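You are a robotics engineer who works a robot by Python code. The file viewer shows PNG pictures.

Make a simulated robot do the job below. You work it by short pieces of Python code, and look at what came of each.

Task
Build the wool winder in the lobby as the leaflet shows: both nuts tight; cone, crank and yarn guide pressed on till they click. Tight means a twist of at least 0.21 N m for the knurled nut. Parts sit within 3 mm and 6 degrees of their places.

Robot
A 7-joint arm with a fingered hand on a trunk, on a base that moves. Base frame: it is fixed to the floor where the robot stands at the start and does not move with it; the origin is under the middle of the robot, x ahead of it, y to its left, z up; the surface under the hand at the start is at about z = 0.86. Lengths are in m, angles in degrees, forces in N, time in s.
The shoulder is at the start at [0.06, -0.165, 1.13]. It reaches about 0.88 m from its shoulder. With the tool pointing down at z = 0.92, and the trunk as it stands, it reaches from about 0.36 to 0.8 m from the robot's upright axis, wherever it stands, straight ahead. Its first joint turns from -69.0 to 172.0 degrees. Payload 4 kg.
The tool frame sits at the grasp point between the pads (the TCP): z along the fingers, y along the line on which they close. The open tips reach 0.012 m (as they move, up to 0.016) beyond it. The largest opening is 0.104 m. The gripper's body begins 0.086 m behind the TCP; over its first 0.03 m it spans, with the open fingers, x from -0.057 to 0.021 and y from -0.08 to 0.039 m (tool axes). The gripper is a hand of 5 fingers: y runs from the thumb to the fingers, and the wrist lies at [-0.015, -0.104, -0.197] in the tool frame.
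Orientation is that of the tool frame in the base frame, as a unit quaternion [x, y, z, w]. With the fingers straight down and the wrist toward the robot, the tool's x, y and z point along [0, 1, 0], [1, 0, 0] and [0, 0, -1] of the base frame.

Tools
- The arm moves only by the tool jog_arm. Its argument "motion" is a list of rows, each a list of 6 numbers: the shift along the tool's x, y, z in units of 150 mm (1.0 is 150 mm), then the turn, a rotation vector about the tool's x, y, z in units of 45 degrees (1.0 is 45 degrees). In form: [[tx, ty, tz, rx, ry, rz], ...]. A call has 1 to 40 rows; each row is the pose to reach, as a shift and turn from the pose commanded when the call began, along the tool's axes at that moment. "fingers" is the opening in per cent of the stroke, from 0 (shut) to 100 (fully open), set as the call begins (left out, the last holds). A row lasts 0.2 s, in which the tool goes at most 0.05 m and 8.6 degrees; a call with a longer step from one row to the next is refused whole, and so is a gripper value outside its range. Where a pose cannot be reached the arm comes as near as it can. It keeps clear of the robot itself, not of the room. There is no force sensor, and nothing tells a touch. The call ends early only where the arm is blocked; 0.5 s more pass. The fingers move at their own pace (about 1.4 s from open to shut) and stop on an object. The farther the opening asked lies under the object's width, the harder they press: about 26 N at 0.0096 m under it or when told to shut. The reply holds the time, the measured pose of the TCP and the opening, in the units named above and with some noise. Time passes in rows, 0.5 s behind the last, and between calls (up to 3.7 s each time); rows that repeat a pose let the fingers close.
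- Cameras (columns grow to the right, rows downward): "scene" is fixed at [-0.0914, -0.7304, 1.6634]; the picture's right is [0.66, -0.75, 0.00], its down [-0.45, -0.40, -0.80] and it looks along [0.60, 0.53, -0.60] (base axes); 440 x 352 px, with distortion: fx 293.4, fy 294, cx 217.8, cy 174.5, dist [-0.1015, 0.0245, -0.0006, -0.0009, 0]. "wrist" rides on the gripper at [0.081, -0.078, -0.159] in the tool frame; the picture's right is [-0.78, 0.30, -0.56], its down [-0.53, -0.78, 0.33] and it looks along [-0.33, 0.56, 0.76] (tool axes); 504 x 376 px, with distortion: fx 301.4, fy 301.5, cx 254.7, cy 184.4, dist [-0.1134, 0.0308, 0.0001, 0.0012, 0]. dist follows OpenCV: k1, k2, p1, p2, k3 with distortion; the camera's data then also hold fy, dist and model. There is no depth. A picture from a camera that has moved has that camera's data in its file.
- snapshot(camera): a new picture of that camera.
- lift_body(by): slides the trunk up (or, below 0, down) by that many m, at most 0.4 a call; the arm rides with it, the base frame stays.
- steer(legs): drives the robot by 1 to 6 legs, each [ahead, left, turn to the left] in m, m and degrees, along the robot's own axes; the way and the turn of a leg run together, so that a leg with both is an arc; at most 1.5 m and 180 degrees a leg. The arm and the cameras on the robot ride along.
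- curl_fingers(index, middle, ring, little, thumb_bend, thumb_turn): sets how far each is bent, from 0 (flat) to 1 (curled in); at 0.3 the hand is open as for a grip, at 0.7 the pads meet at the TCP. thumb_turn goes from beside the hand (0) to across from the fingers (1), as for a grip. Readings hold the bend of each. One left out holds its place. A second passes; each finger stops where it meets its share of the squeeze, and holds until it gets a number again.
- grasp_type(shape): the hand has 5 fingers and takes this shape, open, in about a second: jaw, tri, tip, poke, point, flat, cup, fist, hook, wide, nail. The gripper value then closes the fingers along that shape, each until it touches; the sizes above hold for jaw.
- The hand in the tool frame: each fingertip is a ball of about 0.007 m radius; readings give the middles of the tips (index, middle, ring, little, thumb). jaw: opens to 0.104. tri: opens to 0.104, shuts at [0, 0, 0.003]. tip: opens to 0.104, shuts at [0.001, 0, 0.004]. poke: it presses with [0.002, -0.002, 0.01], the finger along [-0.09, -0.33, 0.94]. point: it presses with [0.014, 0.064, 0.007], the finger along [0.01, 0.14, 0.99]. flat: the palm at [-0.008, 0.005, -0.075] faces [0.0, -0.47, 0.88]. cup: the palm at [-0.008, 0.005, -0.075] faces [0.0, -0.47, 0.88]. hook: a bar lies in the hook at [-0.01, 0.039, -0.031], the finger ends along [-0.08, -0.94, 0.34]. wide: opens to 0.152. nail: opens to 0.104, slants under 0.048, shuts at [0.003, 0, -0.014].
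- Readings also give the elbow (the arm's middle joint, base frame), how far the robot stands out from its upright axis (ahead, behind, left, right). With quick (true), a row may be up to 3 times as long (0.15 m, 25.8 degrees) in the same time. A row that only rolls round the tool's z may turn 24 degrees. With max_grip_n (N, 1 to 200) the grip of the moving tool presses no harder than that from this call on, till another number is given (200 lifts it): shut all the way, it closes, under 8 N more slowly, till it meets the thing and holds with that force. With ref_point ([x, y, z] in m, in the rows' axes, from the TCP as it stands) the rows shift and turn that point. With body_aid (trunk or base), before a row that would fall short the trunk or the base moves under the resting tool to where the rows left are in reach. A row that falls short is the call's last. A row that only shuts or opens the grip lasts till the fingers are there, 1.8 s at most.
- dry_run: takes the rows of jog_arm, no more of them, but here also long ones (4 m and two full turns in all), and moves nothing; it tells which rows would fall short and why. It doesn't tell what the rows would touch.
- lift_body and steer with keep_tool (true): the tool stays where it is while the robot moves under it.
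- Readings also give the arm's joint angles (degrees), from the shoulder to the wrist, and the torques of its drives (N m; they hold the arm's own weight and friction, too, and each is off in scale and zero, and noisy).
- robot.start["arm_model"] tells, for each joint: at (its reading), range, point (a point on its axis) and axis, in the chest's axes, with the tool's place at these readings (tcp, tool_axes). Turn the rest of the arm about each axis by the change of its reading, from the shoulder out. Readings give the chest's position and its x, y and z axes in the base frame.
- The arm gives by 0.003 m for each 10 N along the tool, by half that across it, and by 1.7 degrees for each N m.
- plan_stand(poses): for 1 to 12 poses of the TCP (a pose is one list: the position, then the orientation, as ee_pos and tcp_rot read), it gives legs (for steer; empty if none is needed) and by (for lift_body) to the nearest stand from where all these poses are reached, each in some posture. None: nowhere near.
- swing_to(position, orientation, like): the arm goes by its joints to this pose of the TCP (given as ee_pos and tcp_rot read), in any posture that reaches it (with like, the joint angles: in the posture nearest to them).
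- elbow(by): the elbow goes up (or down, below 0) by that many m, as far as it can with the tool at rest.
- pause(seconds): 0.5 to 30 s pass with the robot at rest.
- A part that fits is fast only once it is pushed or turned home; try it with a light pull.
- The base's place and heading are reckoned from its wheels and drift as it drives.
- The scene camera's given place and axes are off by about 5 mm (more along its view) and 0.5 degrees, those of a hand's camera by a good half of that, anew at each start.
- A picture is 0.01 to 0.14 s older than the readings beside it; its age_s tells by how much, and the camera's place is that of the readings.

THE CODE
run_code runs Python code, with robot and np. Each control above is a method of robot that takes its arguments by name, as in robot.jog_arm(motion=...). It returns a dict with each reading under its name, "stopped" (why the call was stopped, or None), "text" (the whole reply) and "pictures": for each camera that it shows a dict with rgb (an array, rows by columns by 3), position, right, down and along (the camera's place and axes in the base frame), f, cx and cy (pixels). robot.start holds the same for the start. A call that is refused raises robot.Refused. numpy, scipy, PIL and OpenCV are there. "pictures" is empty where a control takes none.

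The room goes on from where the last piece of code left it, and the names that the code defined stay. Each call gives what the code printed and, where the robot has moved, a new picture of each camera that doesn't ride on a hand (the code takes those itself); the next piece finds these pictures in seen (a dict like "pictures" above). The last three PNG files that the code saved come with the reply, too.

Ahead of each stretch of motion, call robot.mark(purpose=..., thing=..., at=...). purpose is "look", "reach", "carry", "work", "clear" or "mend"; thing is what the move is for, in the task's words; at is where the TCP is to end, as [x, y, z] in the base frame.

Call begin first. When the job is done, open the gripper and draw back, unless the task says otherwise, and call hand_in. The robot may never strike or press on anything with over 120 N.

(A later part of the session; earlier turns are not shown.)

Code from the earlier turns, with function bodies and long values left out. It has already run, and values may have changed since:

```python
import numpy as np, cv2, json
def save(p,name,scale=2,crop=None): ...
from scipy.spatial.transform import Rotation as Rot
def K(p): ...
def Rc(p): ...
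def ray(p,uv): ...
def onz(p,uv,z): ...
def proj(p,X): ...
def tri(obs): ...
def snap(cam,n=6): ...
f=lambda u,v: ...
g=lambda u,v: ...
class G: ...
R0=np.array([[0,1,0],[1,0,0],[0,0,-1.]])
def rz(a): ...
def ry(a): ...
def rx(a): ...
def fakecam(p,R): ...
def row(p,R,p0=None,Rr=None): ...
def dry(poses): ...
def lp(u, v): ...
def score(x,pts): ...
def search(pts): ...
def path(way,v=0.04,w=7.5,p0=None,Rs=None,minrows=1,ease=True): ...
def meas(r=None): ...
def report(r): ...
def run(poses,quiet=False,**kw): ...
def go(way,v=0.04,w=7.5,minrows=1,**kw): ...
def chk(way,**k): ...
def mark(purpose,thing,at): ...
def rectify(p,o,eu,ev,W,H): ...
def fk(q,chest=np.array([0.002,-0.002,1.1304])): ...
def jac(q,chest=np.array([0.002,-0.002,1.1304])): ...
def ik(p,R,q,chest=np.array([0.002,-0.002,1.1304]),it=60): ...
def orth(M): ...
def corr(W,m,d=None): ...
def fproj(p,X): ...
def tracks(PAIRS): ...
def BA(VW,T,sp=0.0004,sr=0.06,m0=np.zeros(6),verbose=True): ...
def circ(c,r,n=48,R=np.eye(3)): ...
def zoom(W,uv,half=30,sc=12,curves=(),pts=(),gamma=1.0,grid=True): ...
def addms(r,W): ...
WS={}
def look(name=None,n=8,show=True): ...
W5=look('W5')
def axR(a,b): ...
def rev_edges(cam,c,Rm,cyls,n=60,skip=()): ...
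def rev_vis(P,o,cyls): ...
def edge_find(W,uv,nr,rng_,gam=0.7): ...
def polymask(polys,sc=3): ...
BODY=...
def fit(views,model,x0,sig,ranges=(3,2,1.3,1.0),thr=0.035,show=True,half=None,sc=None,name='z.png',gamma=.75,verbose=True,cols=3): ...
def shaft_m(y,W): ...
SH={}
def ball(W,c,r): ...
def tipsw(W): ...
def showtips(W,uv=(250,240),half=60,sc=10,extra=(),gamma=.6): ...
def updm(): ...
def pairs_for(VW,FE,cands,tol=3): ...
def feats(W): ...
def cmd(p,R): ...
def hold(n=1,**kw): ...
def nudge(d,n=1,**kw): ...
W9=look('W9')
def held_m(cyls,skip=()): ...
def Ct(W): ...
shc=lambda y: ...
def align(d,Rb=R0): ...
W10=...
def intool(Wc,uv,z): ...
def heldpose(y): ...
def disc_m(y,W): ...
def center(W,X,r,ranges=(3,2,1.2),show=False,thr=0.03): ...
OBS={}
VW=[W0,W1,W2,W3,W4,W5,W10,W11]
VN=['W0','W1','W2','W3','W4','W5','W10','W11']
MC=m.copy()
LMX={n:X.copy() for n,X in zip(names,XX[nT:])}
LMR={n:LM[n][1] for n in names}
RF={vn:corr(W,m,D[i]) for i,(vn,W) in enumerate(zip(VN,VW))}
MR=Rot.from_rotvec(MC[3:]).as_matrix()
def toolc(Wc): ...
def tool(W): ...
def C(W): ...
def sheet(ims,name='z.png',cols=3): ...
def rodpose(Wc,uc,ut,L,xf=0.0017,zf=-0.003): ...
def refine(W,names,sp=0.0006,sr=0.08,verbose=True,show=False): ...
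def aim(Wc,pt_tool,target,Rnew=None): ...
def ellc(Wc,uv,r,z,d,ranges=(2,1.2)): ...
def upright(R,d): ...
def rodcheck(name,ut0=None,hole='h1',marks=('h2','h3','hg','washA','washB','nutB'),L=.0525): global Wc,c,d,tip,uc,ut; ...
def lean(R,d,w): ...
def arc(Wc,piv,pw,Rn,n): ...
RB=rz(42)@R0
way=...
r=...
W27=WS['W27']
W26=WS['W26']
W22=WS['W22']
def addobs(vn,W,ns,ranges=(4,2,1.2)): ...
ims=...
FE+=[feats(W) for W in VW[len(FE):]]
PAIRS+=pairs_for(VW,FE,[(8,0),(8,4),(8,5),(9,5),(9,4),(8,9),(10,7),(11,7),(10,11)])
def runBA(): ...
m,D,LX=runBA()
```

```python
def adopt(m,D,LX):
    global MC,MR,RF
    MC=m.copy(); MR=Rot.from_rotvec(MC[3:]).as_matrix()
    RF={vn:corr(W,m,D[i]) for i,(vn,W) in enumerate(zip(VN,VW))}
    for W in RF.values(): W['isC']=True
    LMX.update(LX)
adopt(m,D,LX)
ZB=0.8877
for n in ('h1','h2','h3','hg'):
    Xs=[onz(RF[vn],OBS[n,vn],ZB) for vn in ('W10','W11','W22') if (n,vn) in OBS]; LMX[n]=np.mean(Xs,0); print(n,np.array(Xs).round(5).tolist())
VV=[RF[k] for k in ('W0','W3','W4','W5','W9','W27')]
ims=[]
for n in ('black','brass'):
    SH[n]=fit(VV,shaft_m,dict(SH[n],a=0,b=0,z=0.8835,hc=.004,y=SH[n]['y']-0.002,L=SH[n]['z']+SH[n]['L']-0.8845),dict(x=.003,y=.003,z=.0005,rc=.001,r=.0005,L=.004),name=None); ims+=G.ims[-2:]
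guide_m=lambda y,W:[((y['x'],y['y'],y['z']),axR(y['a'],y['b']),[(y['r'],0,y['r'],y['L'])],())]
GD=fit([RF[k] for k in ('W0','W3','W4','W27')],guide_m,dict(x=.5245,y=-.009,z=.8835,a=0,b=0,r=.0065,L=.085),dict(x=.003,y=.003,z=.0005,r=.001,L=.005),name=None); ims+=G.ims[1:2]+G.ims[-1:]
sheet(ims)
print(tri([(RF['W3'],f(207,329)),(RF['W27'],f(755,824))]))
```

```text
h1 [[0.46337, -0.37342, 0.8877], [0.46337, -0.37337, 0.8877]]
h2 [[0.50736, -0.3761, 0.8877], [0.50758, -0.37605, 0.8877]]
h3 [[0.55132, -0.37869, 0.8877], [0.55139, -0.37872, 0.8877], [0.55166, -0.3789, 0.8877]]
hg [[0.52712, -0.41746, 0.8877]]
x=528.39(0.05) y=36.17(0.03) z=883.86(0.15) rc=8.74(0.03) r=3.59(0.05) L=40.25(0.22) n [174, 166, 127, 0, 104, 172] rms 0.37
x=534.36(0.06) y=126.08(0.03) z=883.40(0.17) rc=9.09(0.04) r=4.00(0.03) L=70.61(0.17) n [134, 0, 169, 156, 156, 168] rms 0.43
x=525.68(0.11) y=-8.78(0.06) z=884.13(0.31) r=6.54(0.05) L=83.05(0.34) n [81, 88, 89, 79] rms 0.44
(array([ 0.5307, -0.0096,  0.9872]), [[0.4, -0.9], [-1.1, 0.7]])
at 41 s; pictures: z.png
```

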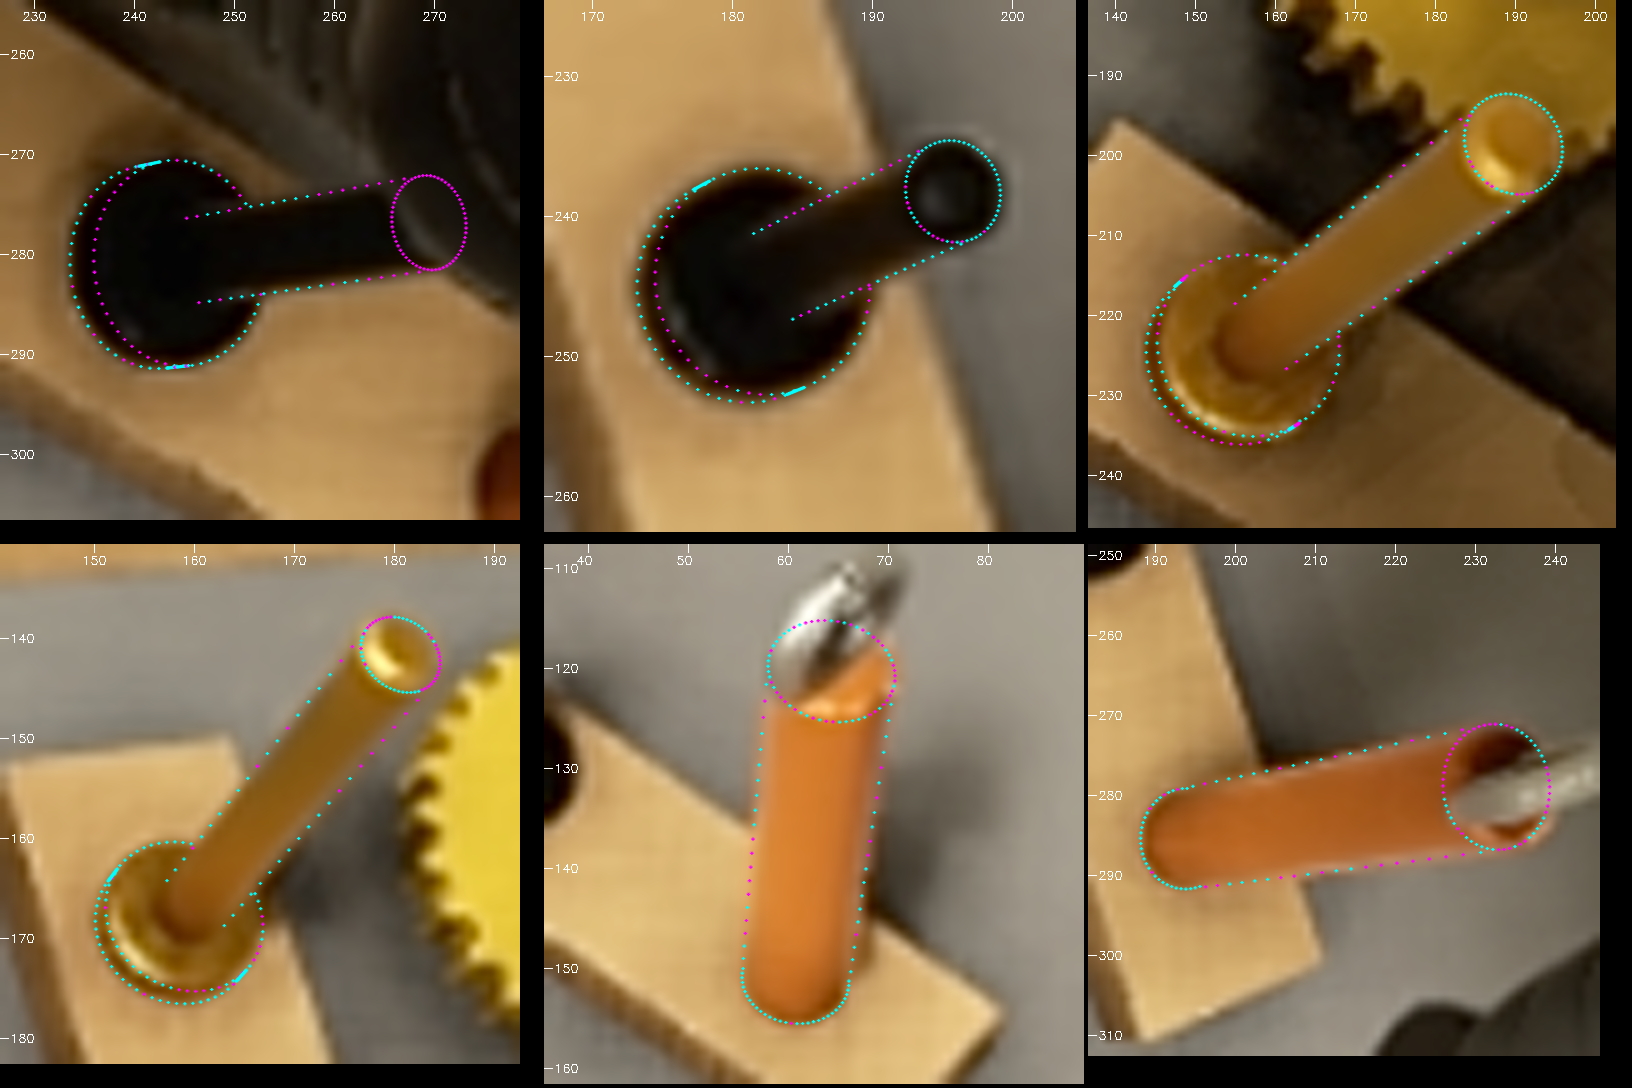

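```python
s=SH['black']; G.off=np.array([0.0003,0.0008,0.0003]); G.rfix=Rot.from_rotvec(np.radians([-0.28,0,0])).as_matrix()
tgt=np.array([s['x'],s['y'],0.917])-RB@np.array([0.0005,0,0])
way=[cmd(tgt+[-0.002,-0.001,0.075],RB),cmd(tgt+[0,0,0.025],RB),cmd(tgt,RB)]
r=go(way,v=0.022,fingers=20)
W=look('W28',n=5); W['mask']=W5['mask']; Wc=refine(W,['yel','rackh','nutA']); p,R=tool(Wc)
print(r['fingertips']); X=np.array([s['x'],s['y'],0.914]); print('rod in tool',R.T@(X-p))
def tipsw(W):
    p,R=tool(W); return W['tips']@R.T+p
def showtips(Wc,uv=(245,240),half=45,sc=14,extra=(),gamma=.55,idx=(0,4)):
    return zoom(Wc,uv,half,sc,[(ball(Wc,c,.007),(255,255,0)) for c in tipsw(Wc)[list(idx)]]+list(extra),gamma=gamma)
sheet([showtips(Wc,extra=[circ((s['x'],s['y'],s['z']+s['L']),.004),circ((s['x'],s['y'],s['z']+.004),.009)])])
```

```text
t 44.7 stop None pos [0.5268 0.0368 0.9164] err mm [-1.6  1.8 -0.3] rot [-0.3  0.  -0.2] gap 0.0242 q [90.0, 31.5, -110.9, 105.5, 54.1, -41.7, 50.8]
tool [0.5287 0.037  0.9165] off mm [ 0.3   1.98 -0.16] rot [-0.34 -0.07 -0.09]
refine 2 d [-0.02 -0.11 -0.67 -0.02  0.05 -0.05] res [[0.0, 0.2], [-0.0, -0.1]]
[[0.002, 0.0164, 0.0028], [-0.0089, -0.0038, -0.0483], [-0.0253, -0.0066, -0.0549], [-0.0353, -0.0084, -0.0611], [-0.0004, -0.0182, 0.0015]]
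rod in tool [-0.0003 -0.0005  0.0018]
at 45 s; pictures: scene, w.png, z.png
```

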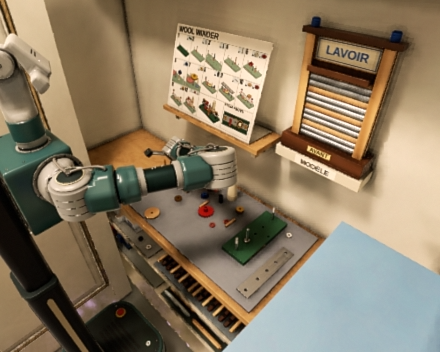

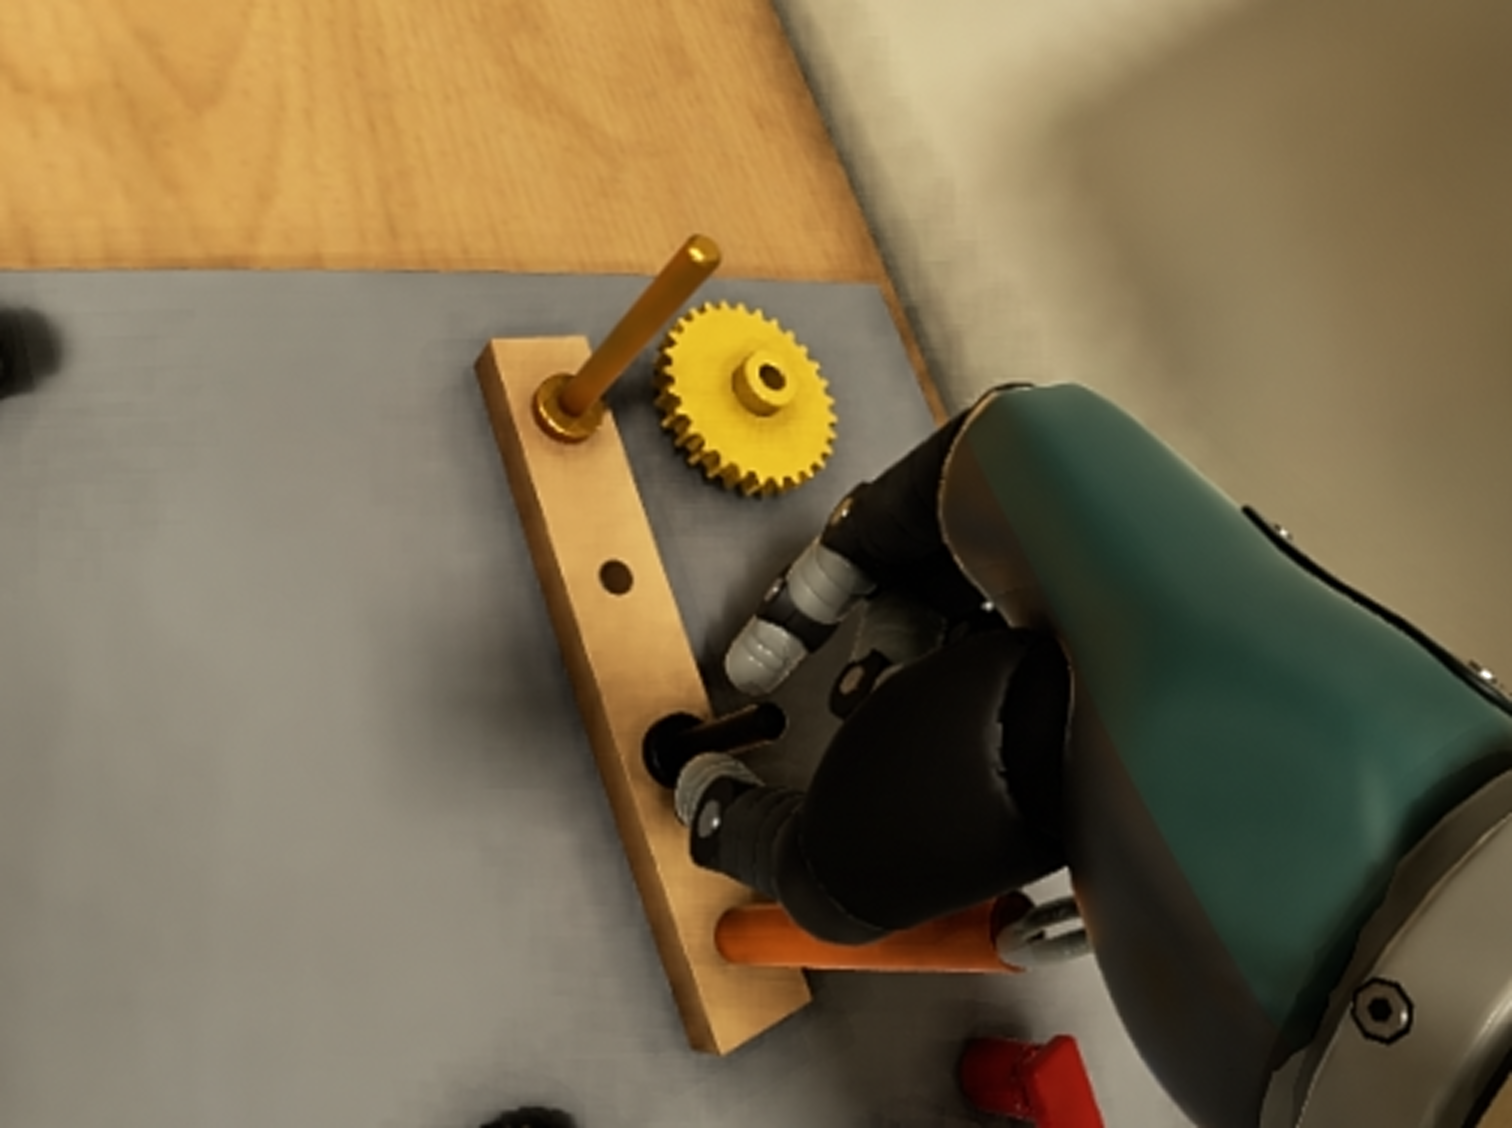

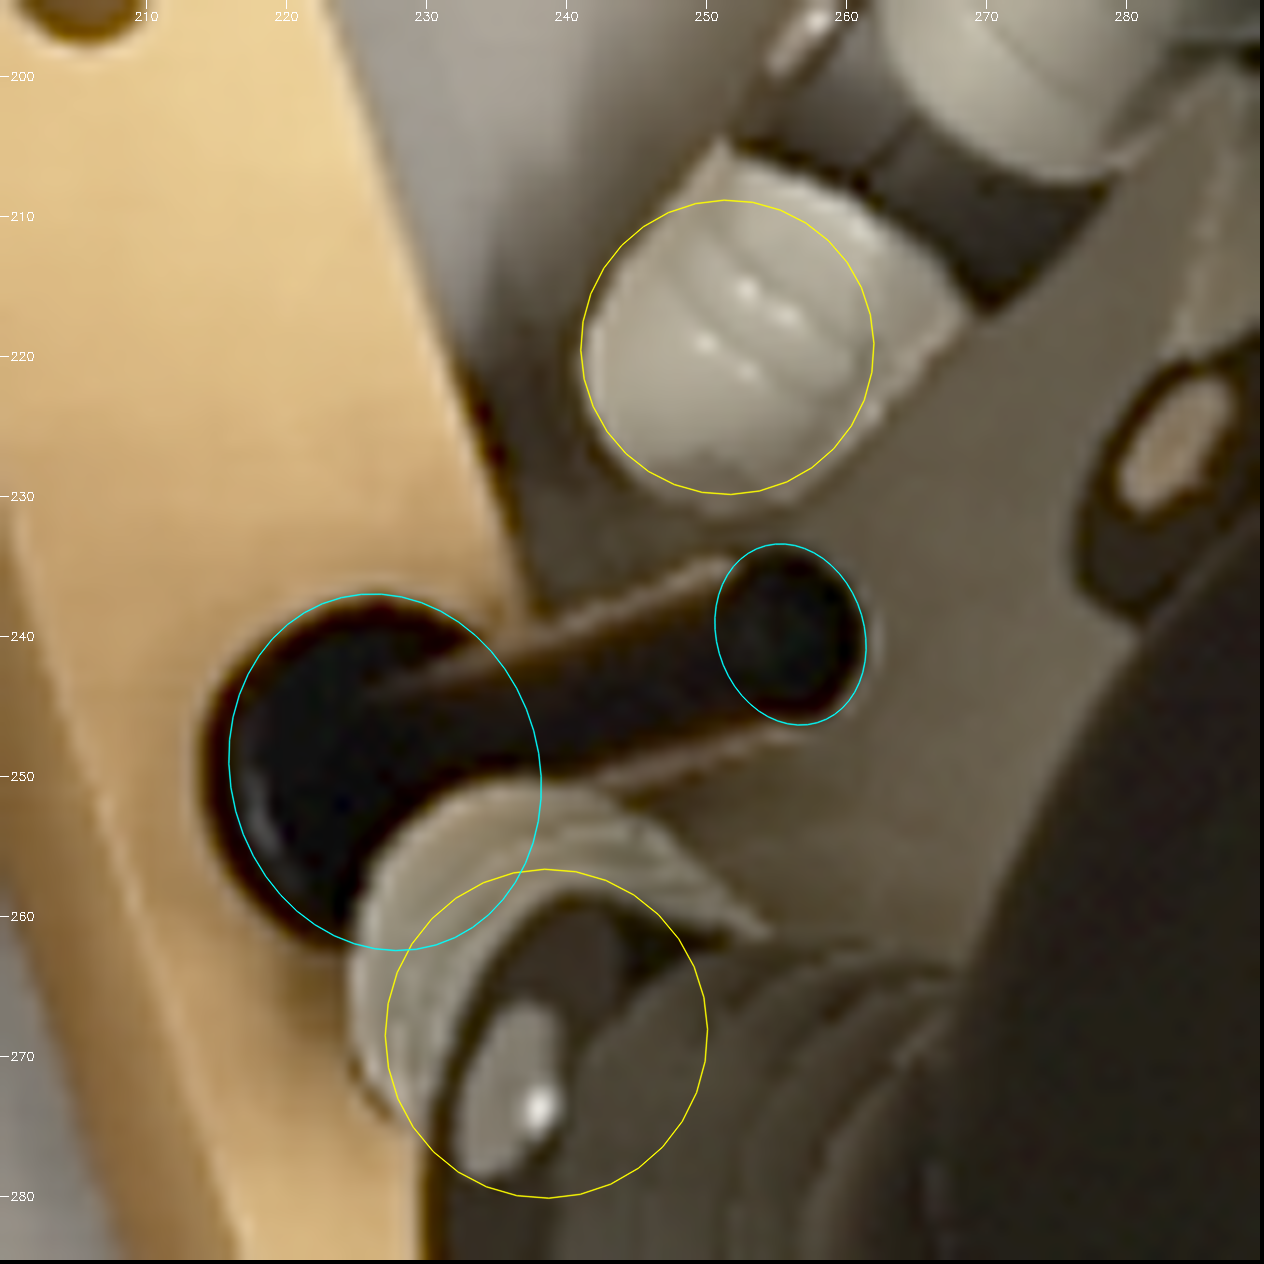

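```python
r=run([(G.p+RB@np.array([-0.0007,0,0]),G.R)]*2,fingers=4.5,max_grip_n=8)
print(r['fingertips'],r['bend'])
W=look('W29',n=4,show=False); W['mask']=W10['mask']; Wc=refine(W,['yel','rackh','nutA']); p,R=tool(Wc)
print('rod in tool',R.T@(X-p))
sheet([showtips(Wc,extra=[circ((s['x'],s['y'],s['z']+s['L']),.004),circ((s['x'],s['y'],s['z']+.004),.009)])])
```

```text
t 46.5 stop None pos [0.5292 0.035  0.9175] err mm [0.3 0.5 0.8] rot [-0.3  0.  -0.2] gap 0.0072 q [90.1, 31.6, -110.9, 105.4, 54.4, -41.6, 50.5]
[[0.0022, 0.0079, 0.0032], [-0.0091, -0.0031, -0.0571], [-0.0245, -0.0057, -0.0641], [-0.0369, -0.0055, -0.0693], [-0.0002, -0.0101, 0.0033]] [0.7, 0.99, 1.0, 1.0, 0.67, 1.0]
tool [0.5293 0.0359 0.9176] off mm [0.43 1.44 0.94] rot [-0.37 -0.06 -0.07]
refine 2 d [ 0.12  0.05 -0.45 -0.01  0.03 -0.05] res [[0.1, 0.4], [-0.0, -0.1]]
rod in tool [ 0.0009 -0.0005  0.0031]
at 47 s; pictures: scene, z.png
```

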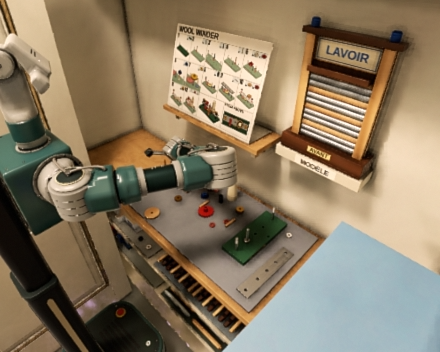

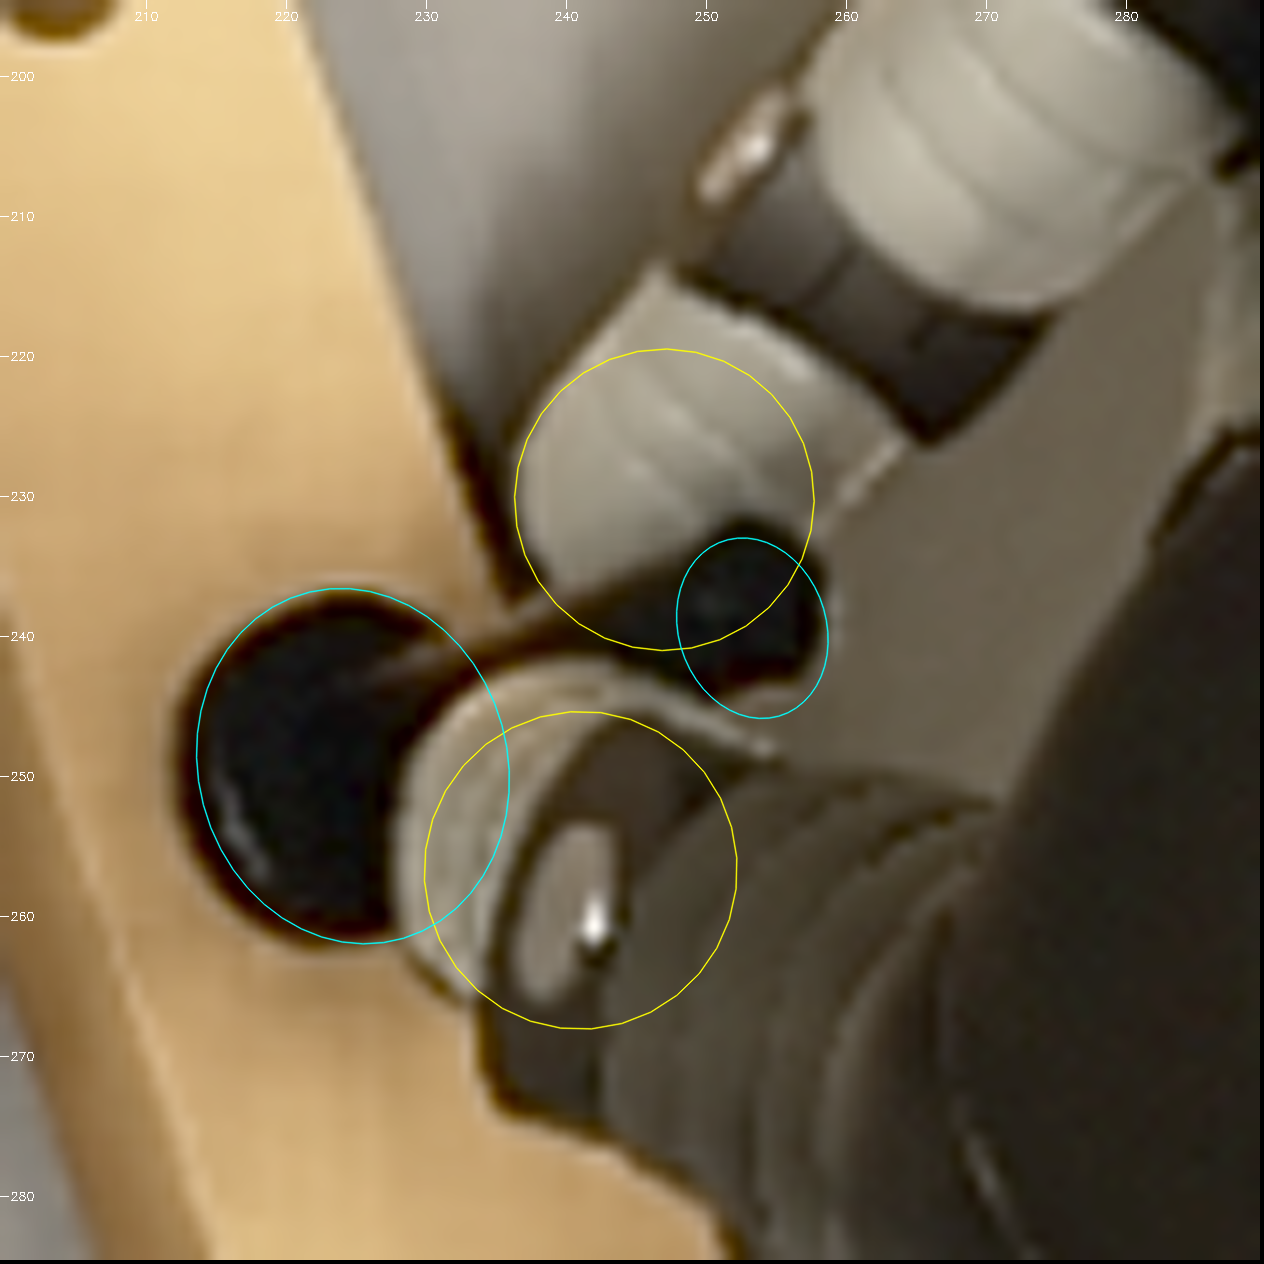

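```python
W29c=Wc
mark('carry','black shaft',(0.5074,-0.376,0.921))
r=go([(G.p+np.array([0,0,0.035]),G.R)],v=0.012)
print(r['fingertips'],r['bend'])
W=look('W30',n=4,show=False); W['mask']=W10['mask']; Wc=refine(W,['yel','rackh','nutA']); p,R=tool(Wc)
p0,R0_=tool(W29c); T_=lambda X:p+R@R0_.T@(np.array(X)-p0)
cv=lambda z,r:np.array([T_(q) for q in circ((s['x'],s['y'],z),r)])
sheet([showtips(Wc,(238,242),extra=[cv(s['z']+s['L'],.004),cv(s['z']+.004,.009),cv(s['z']-.014,.004)])])
```

```text
t 47.8 stop None pos [0.528  0.0349 0.9512] err mm [-0.9  0.4 -0.5] rot [-0.3  0.  -0.2] gap 0.007 q [93.8, 32.7, -109.3, 107.5, 59.4, -43.9, 48.4]
[[0.0008, 0.0078, 0.004], [-0.008, -0.0013, -0.0595], [-0.025, -0.0038, -0.0647], [-0.0372, -0.0063, -0.0698], [0.0014, -0.0104, 0.0023]] [0.69, 1.0, 1.0, 1.0, 0.67, 1.0]
tool [0.5276 0.0357 0.953 ] off mm [-1.29  1.21  1.28] rot [-0.39 -0.13 -0.11]
refine 2 d [ 0.52 -0.48 -0.25 -0.04 -0.01 -0.06] res [[0.0, 0.6], [0.0, -0.1]]
at 48 s; pictures: scene, z.png
```

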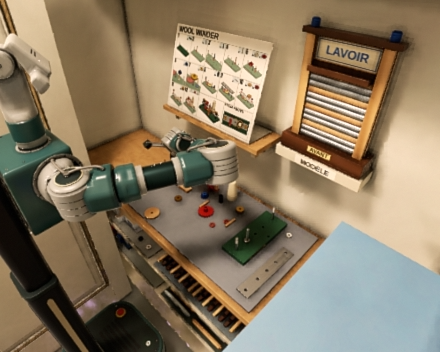

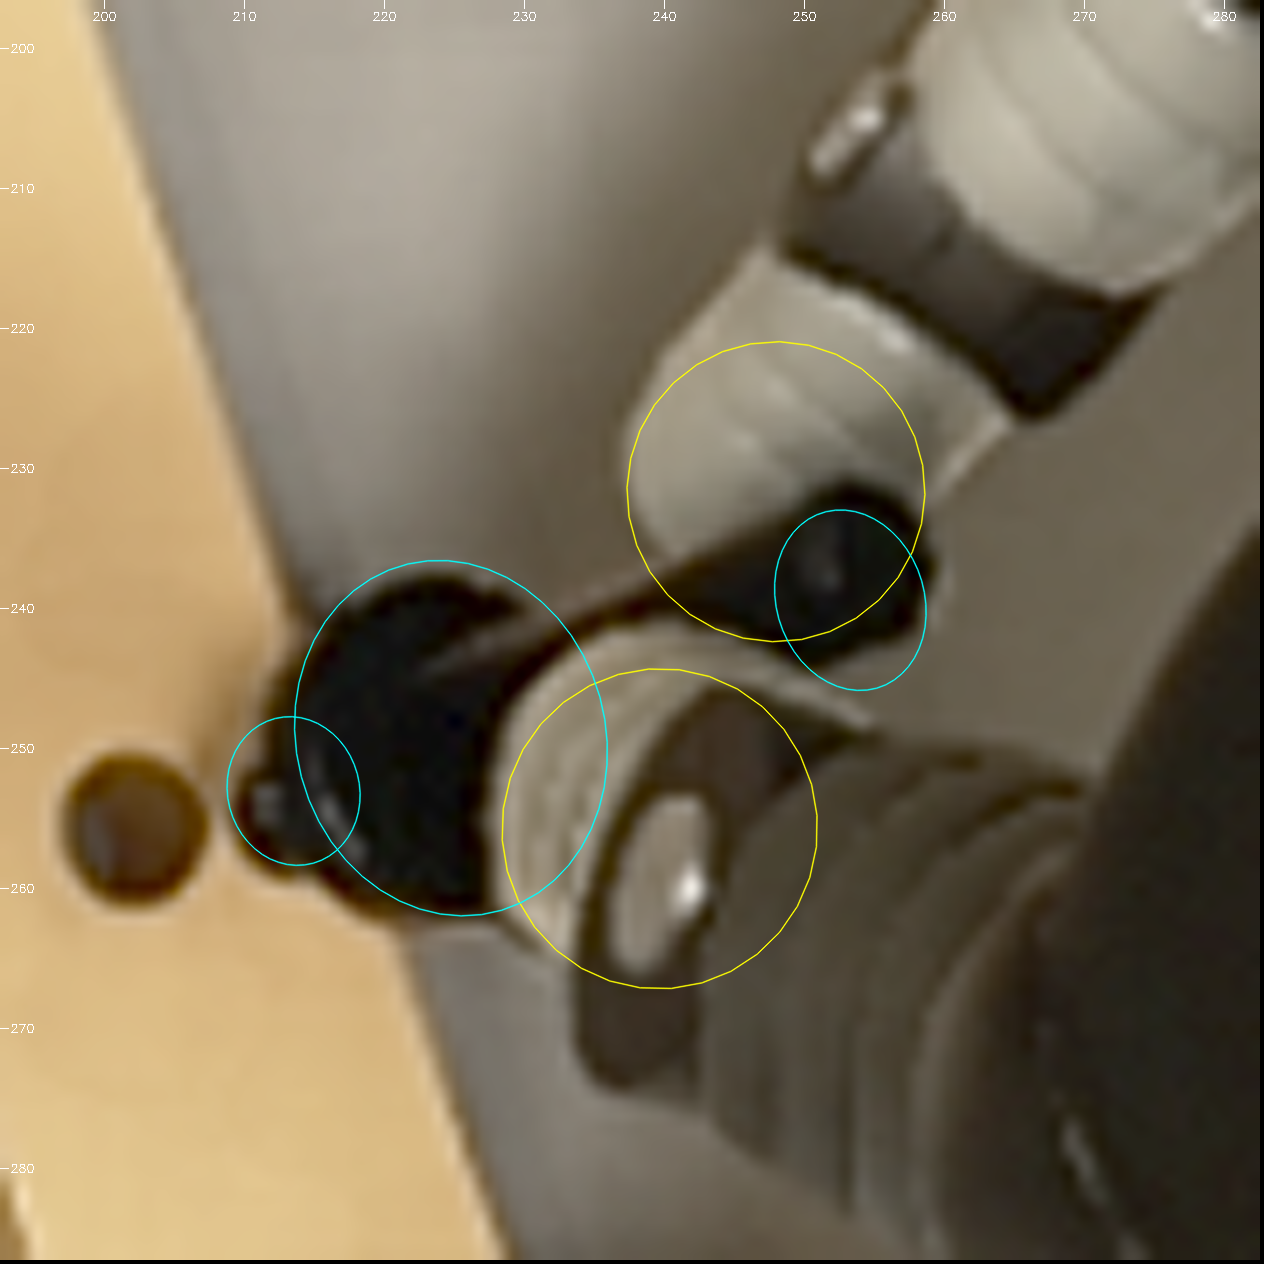

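```python
Wc['mask']=polymask([BODY,[(705,690),(740,630),(800,540),(960,410),(980,600),(830,700),(790,690),(750,680),(720,710)],[(680,750),(700,725),(730,720),(770,745),(820,750),(880,900),(700,830)]])
M_PIN=Wc['mask']
p0,R0_=tool(W29c); c0=R0_.T@(np.array([s['x'],s['y'],s['z']+.004])-p0); print(c0)
hb=held_m(lambda y:[(y['rp'],-.018,y['rp'],-.004),(y['rc'],-.004,y['rc'],0),(y['r'],0,y['r'],y['L'])],('0t','2b','1t'))
yb=fit([Wc],hb,dict(x=c0[0],y=c0[1],z=c0[2],a=0.04,b=0,rc=.0088,r=.0037,rp=.0035,L=s['L']-.004),dict(x=.001,y=.001,z=.0003,a=.04,b=.04,rc=.0002,r=.0003,rp=.0005),name=None,sc=12)
im0=G.ims[0]
c,d=heldpose(yb); tip=c+d*.018
RP=rz(-42)@R0; Rh=upright(RP,d)
tgt=LMX['h2']+[0,0,0.008]-Rh@tip
G.off=np.array([-0.0005,0.0015,0.0015]); G.rfix=Rot.from_rotvec(np.radians([-0.2,-0.05,0.05])).as_matrix()
way=[(G.p+[-0.004,0.002,0.04],G.R),cmd((0.485,0.02,1.02),rz(36)@R0),cmd((0.46,-0.08,1.025),rz(15)@R0),cmd((0.485,-0.28,1.02),rz(-25)@R0),cmd(tgt+[0,0.005,0.05],Rh),cmd(tgt+[0,0,0.02],Rh),cmd(tgt,Rh)]
r=chk(way)
if 'every row is in reach' in r['text']:
    r=go(way); print(r['fingertips'])
    W=look('W31',n=4); W['mask']=W10['mask']; Wc=refine(W,['h3','hg','washA','washB','nutB']); Wc['mask']=M_PIN
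    yb=fit([Wc],hb,yb,dict(x=.001,y=.001,z=.0002,a=.04,b=.04),name=None,sc=12)
    c,d=heldpose(yb); tip=c+d*.018; p,R=tool(Wc); print('tip-hole',(p+R@tip-LMX['h2'])*1e3,R@d)
    sheet([im0,G.ims[0]])
```

```text
[ 0.0009 -0.0005  0.0293]
x=0.73(0.15) y=-0.89(0.14) z=29.27(0.29) a=64.74(3.68) b=3.98(3.56) rc=8.79(0.07) r=3.82(0.07) rp=3.42(0.12) n [124] rms 0.3
16 every row is in reach

t 51.7 stop None pos [ 0.5066 -0.3763  0.9436] err mm [-0.1  1.2  2.1] rot [-0.4 -0.  -0. ] gap 0.006 q [98.2, 75.0, -117.3, 115.5, 40.1, -71.7, 97.4]
[[0.001, 0.0089, 0.0045], [-0.0076, -0.003, -0.0538], [-0.0245, -0.0065, -0.0598], [-0.0368, -0.0082, -0.0657], [-0.0004, -0.0107, 0.0024]]
tool [ 0.5067 -0.3746  0.9434] off mm [0.02 2.93 1.9 ] rot [-0.26 -0.05 -0.03]
refine 3 d [-0.31  0.18  0.79  0.02  0.01  0.01] res [[-0.0, -0.0], [0.1, 0.6], [0.0, -0.1]]
x=1.07(0.13) y=-1.22(0.12) z=29.31(0.20) a=53.86(4.01) b=-1.03(4.35) n [101] rms 0.38
tip-hole [0.3792 2.0344 9.096 ] [ 0.0112 -0.0043 -0.9999]
at 52 s; pictures: scene, w.png, z.png
```

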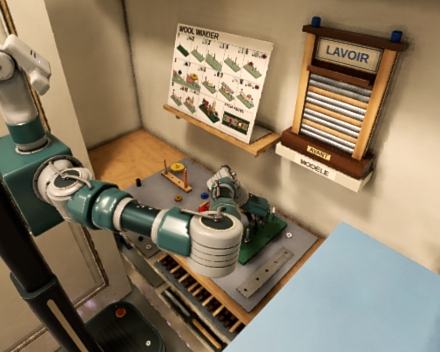

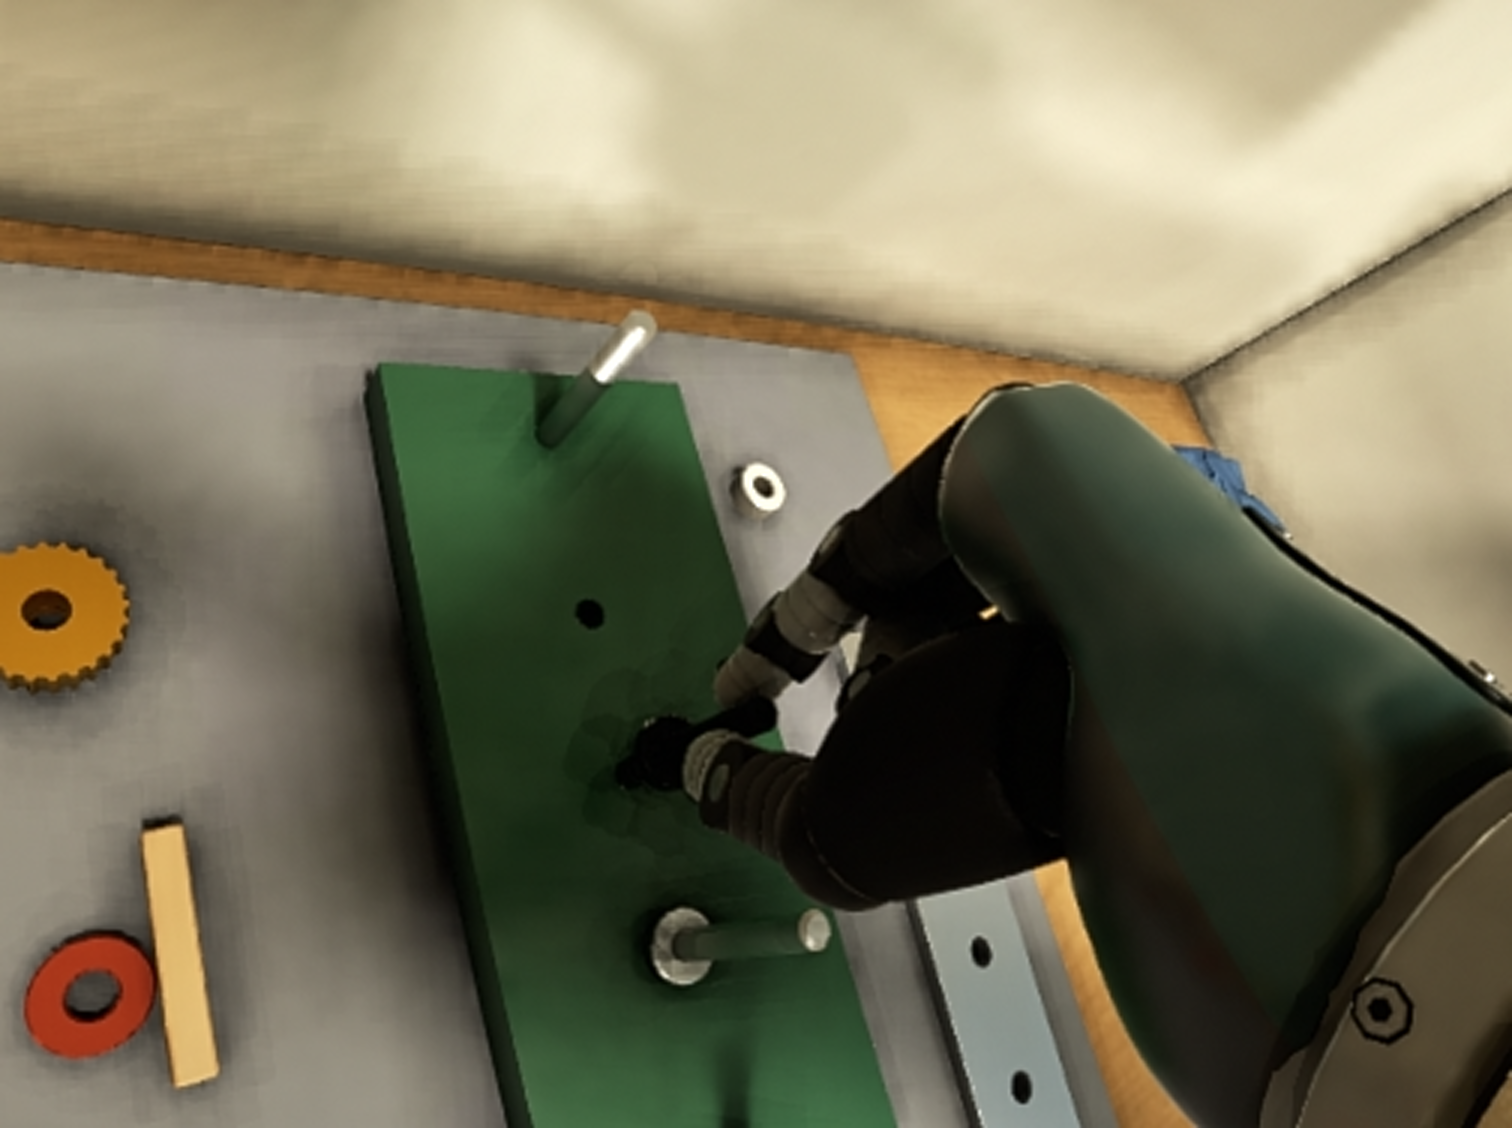

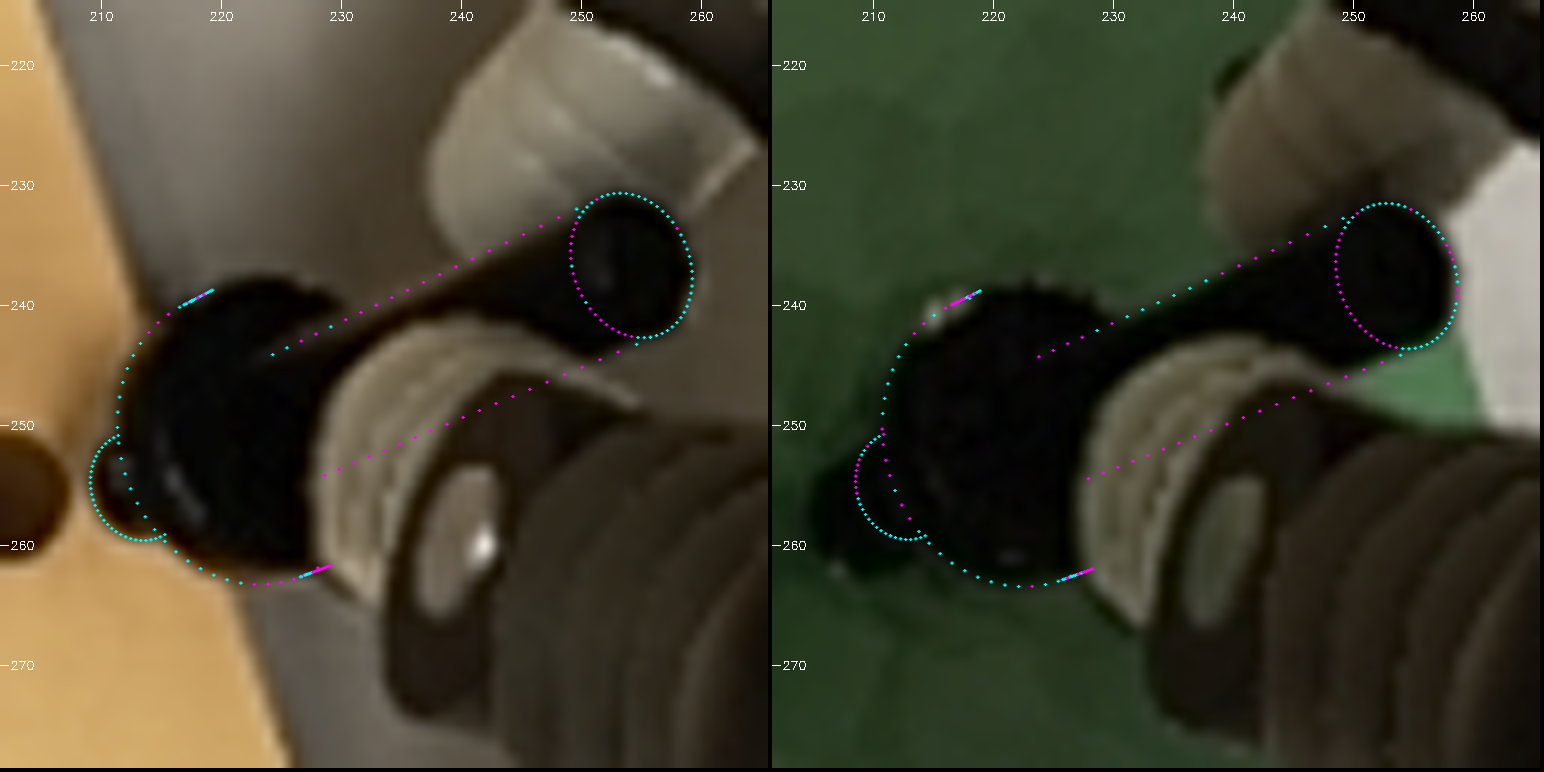

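```python
LMX['white']=onz(Wc,(254.0,162.0),0.877); LMR['white']=.004
def heldcheck(name,model,y,sig,hole,marks,dp=.018,mask=None,extra=None,vmask=None,n=4,sc=12):
    global Wc,c,d,tip
    W=look(name,n=n,show=False); W['mask']=W10['mask'] if vmask is None else vmask; Wc=refine(W,marks); Wc['mask']=mask
    y=fit([Wc],model,y,sig,name=None,sc=sc)
    c,d=heldpose(y); tip=c+d*dp; p,R=tool(Wc); print('p',p*1e3,'off',(p-G.p)*1e3,'tip-hole',(p+R@tip-hole)*1e3,'dir',R@d)
    sheet([G.ims[0],zoom(Wc,fproj(Wc,hole)[0],25,14,[(circ(hole,.0042),(255,0,255))],gamma=.45)])
    return y
pc=aim(Wc,tip,LMX['h2']+[0,0,0.002],upright(R,d))
r=go([pc],minrows=2)
SG=dict(x=.001,y=.001,z=.0002,a=.04,b=.04)
yb=heldcheck('W32',hb,yb,SG,LMX['h2'],['h3','washB','nutB'],mask=M_PIN)
```

```text
t 52.6 stop None pos [ 0.5061 -0.3803  0.9351] err mm [-0.7 -0.5  0.7] rot [-0.1 -0.3 -0. ] gap 0.0059 q [97.3, 75.0, -117.4, 114.4, 40.1, -70.4, 97.2]
tool [ 0.5078 -0.3791  0.9363] off mm [0.96 0.69 1.95] rot [-0.1  -0.2   0.03]
refine 2 d [-0.42  0.43 -0.79  0.06  0.03 -0.1 ] res [[0.0, 0.2], [-0.0, -0.1]]
x=0.79(0.18) y=-0.89(0.19) z=29.33(0.20) a=47.19(6.14) b=10.72(5.65) n [88] rms 0.38
p [ 507.0688 -378.5254  935.4231] off [0.2627 1.2525 1.0405] tip-hole [ 0.6756 -2.418   0.3941] dir [-0.0006 -0.0097 -1.    ]
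at 53 s; pictures: scene, z.png
```

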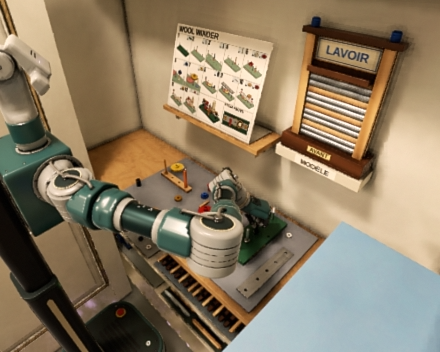

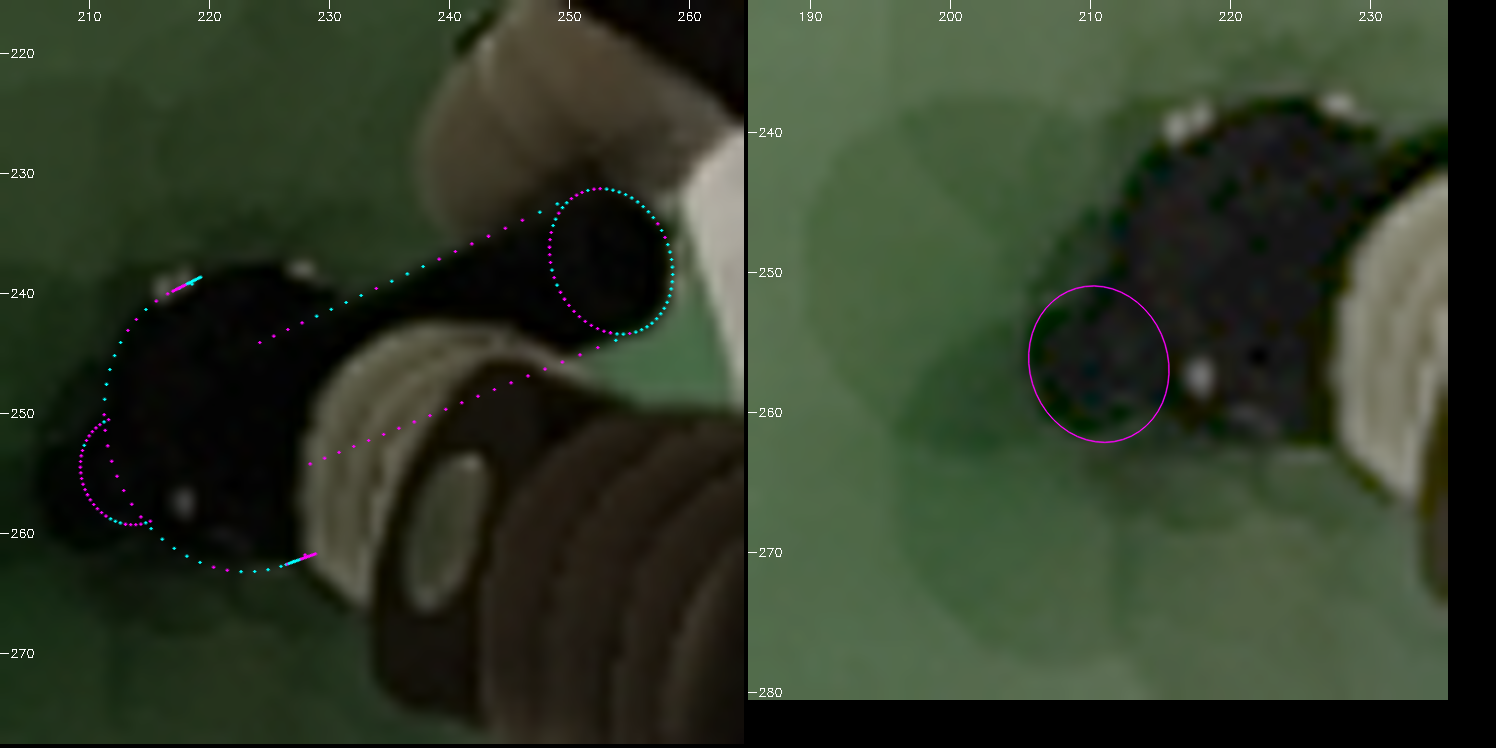

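```python
def rel(qs,**kw):
    b=G.p.copy(); return run([(b+np.array(q)*1e-3,G.R) for q in qs],**kw)
r=rel([(-0.3,1.1,-0.1),(-0.6,2.1,-0.5),(-0.75,2.8,-1.0),(-0.75,2.8,-2.2),(-0.7,2.6,-3.5)])
print(r['fingertips'],r['joint torques'],WS['W32']['r']['joint torques'])
SG=dict(x=.001,y=.001,z=.002,a=.04,b=.04)
yb=heldcheck('W33',hb,yb,SG,LMX['h2'],['h3','washB','nutB'],mask=M_PIN)
```

```text
t 54.1 stop None pos [ 0.5075 -0.3764  0.9347] err mm [1.4 0.8 3.8] rot [-0.1 -0.5  0. ] gap 0.0053 q [96.9, 74.5, -117.3, 114.6, 39.8, -70.6, 97.9]
[[0.0004, 0.0084, 0.0042], [-0.0094, -0.0033, -0.0563], [-0.0249, -0.0063, -0.0631], [-0.0362, -0.0057, -0.0679], [0.0006, -0.0103, 0.0034]] [10.03, -1.79, 5.84, 0.42, -0.35, -0.01, -0.04] [10.67, -1.75, 6.74, 0.54, -0.71, -0.06, -0.01]
tool [ 0.5058 -0.3749  0.9349] off mm [-0.33  2.31  4.03] rot [-0.09 -0.21  0.02]
refine 3 d [ 0.64  0.48  0.1   0.07 -0.04  0.04] res [[-0.2, 0.0], [0.1, 0.1], [0.0, -0.5]]
x=0.39(0.41) y=0.19(0.43) z=29.84(1.05) a=12.70(4.93) b=6.65(6.08) n [106] rms 0.37
p [ 506.5887 -374.1936  934.8898] off [0.4826 2.9842 4.0073] tip-hole [ 1.3275  0.5339 -0.5771] dir [ 0.0291 -0.0294 -0.9991]
at 54 s; pictures: scene, z.png
```

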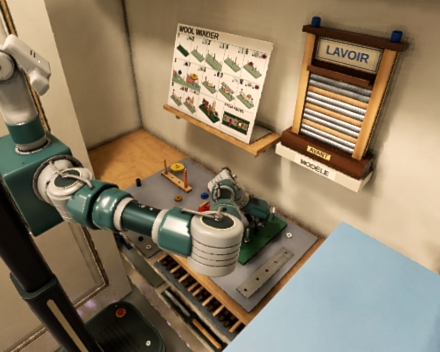

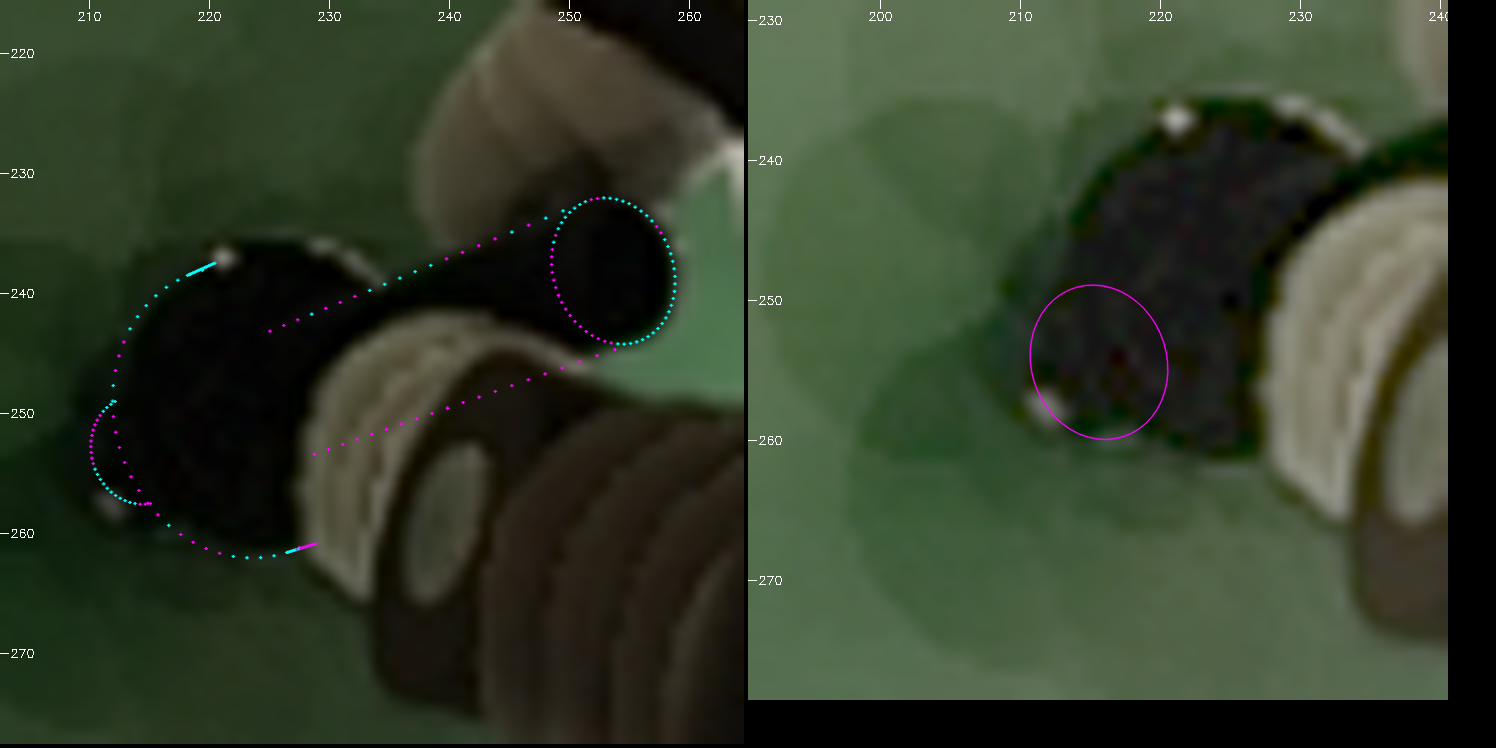

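```python
r=rel([(0,0,3.3),(-0.9,-0.1,3.5)])
```

```text
t 55.0 stop None pos [ 0.5045 -0.3763  0.9354] err mm [-0.7  1.   1. ] rot [-0.1 -0.3 -0. ] gap 0.006 q [97.0, 75.1, -117.1, 115.0, 39.9, -70.9, 97.6]
at 55 s; pictures: scene
```

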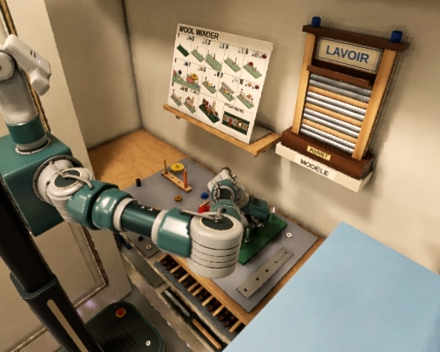

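```python
SG=dict(x=.001,y=.001,z=.0002,a=.04,b=.04)
yb=heldcheck('W34',hb,dict(yb,z=.0292),SG,LMX['h2'],['h3','washB','nutB'],mask=M_PIN,n=8)
```

```text
tool [ 0.5037 -0.3762  0.9358] off mm [-1.5   1.06  1.37] rot [-0.11 -0.25 -0.02]
refine 3 d [ 0.67  0.75  0.93  0.06 -0.05  0.03] res [[-0.1, -0.1], [0.0, 0.4], [0.1, -0.3]]
x=0.57(0.19) y=0.04(0.19) z=29.23(0.20) a=-0.68(6.04) b=13.68(5.77) n [100] rms 0.32
p [ 504.5773 -375.2873  936.5656] off [-0.6288  1.9905  2.183 ] tip-hole [-0.5608 -0.5789  1.711 ] dir [ 0.0352 -0.0439 -0.9984]
at 55 s; pictures: z.png
```

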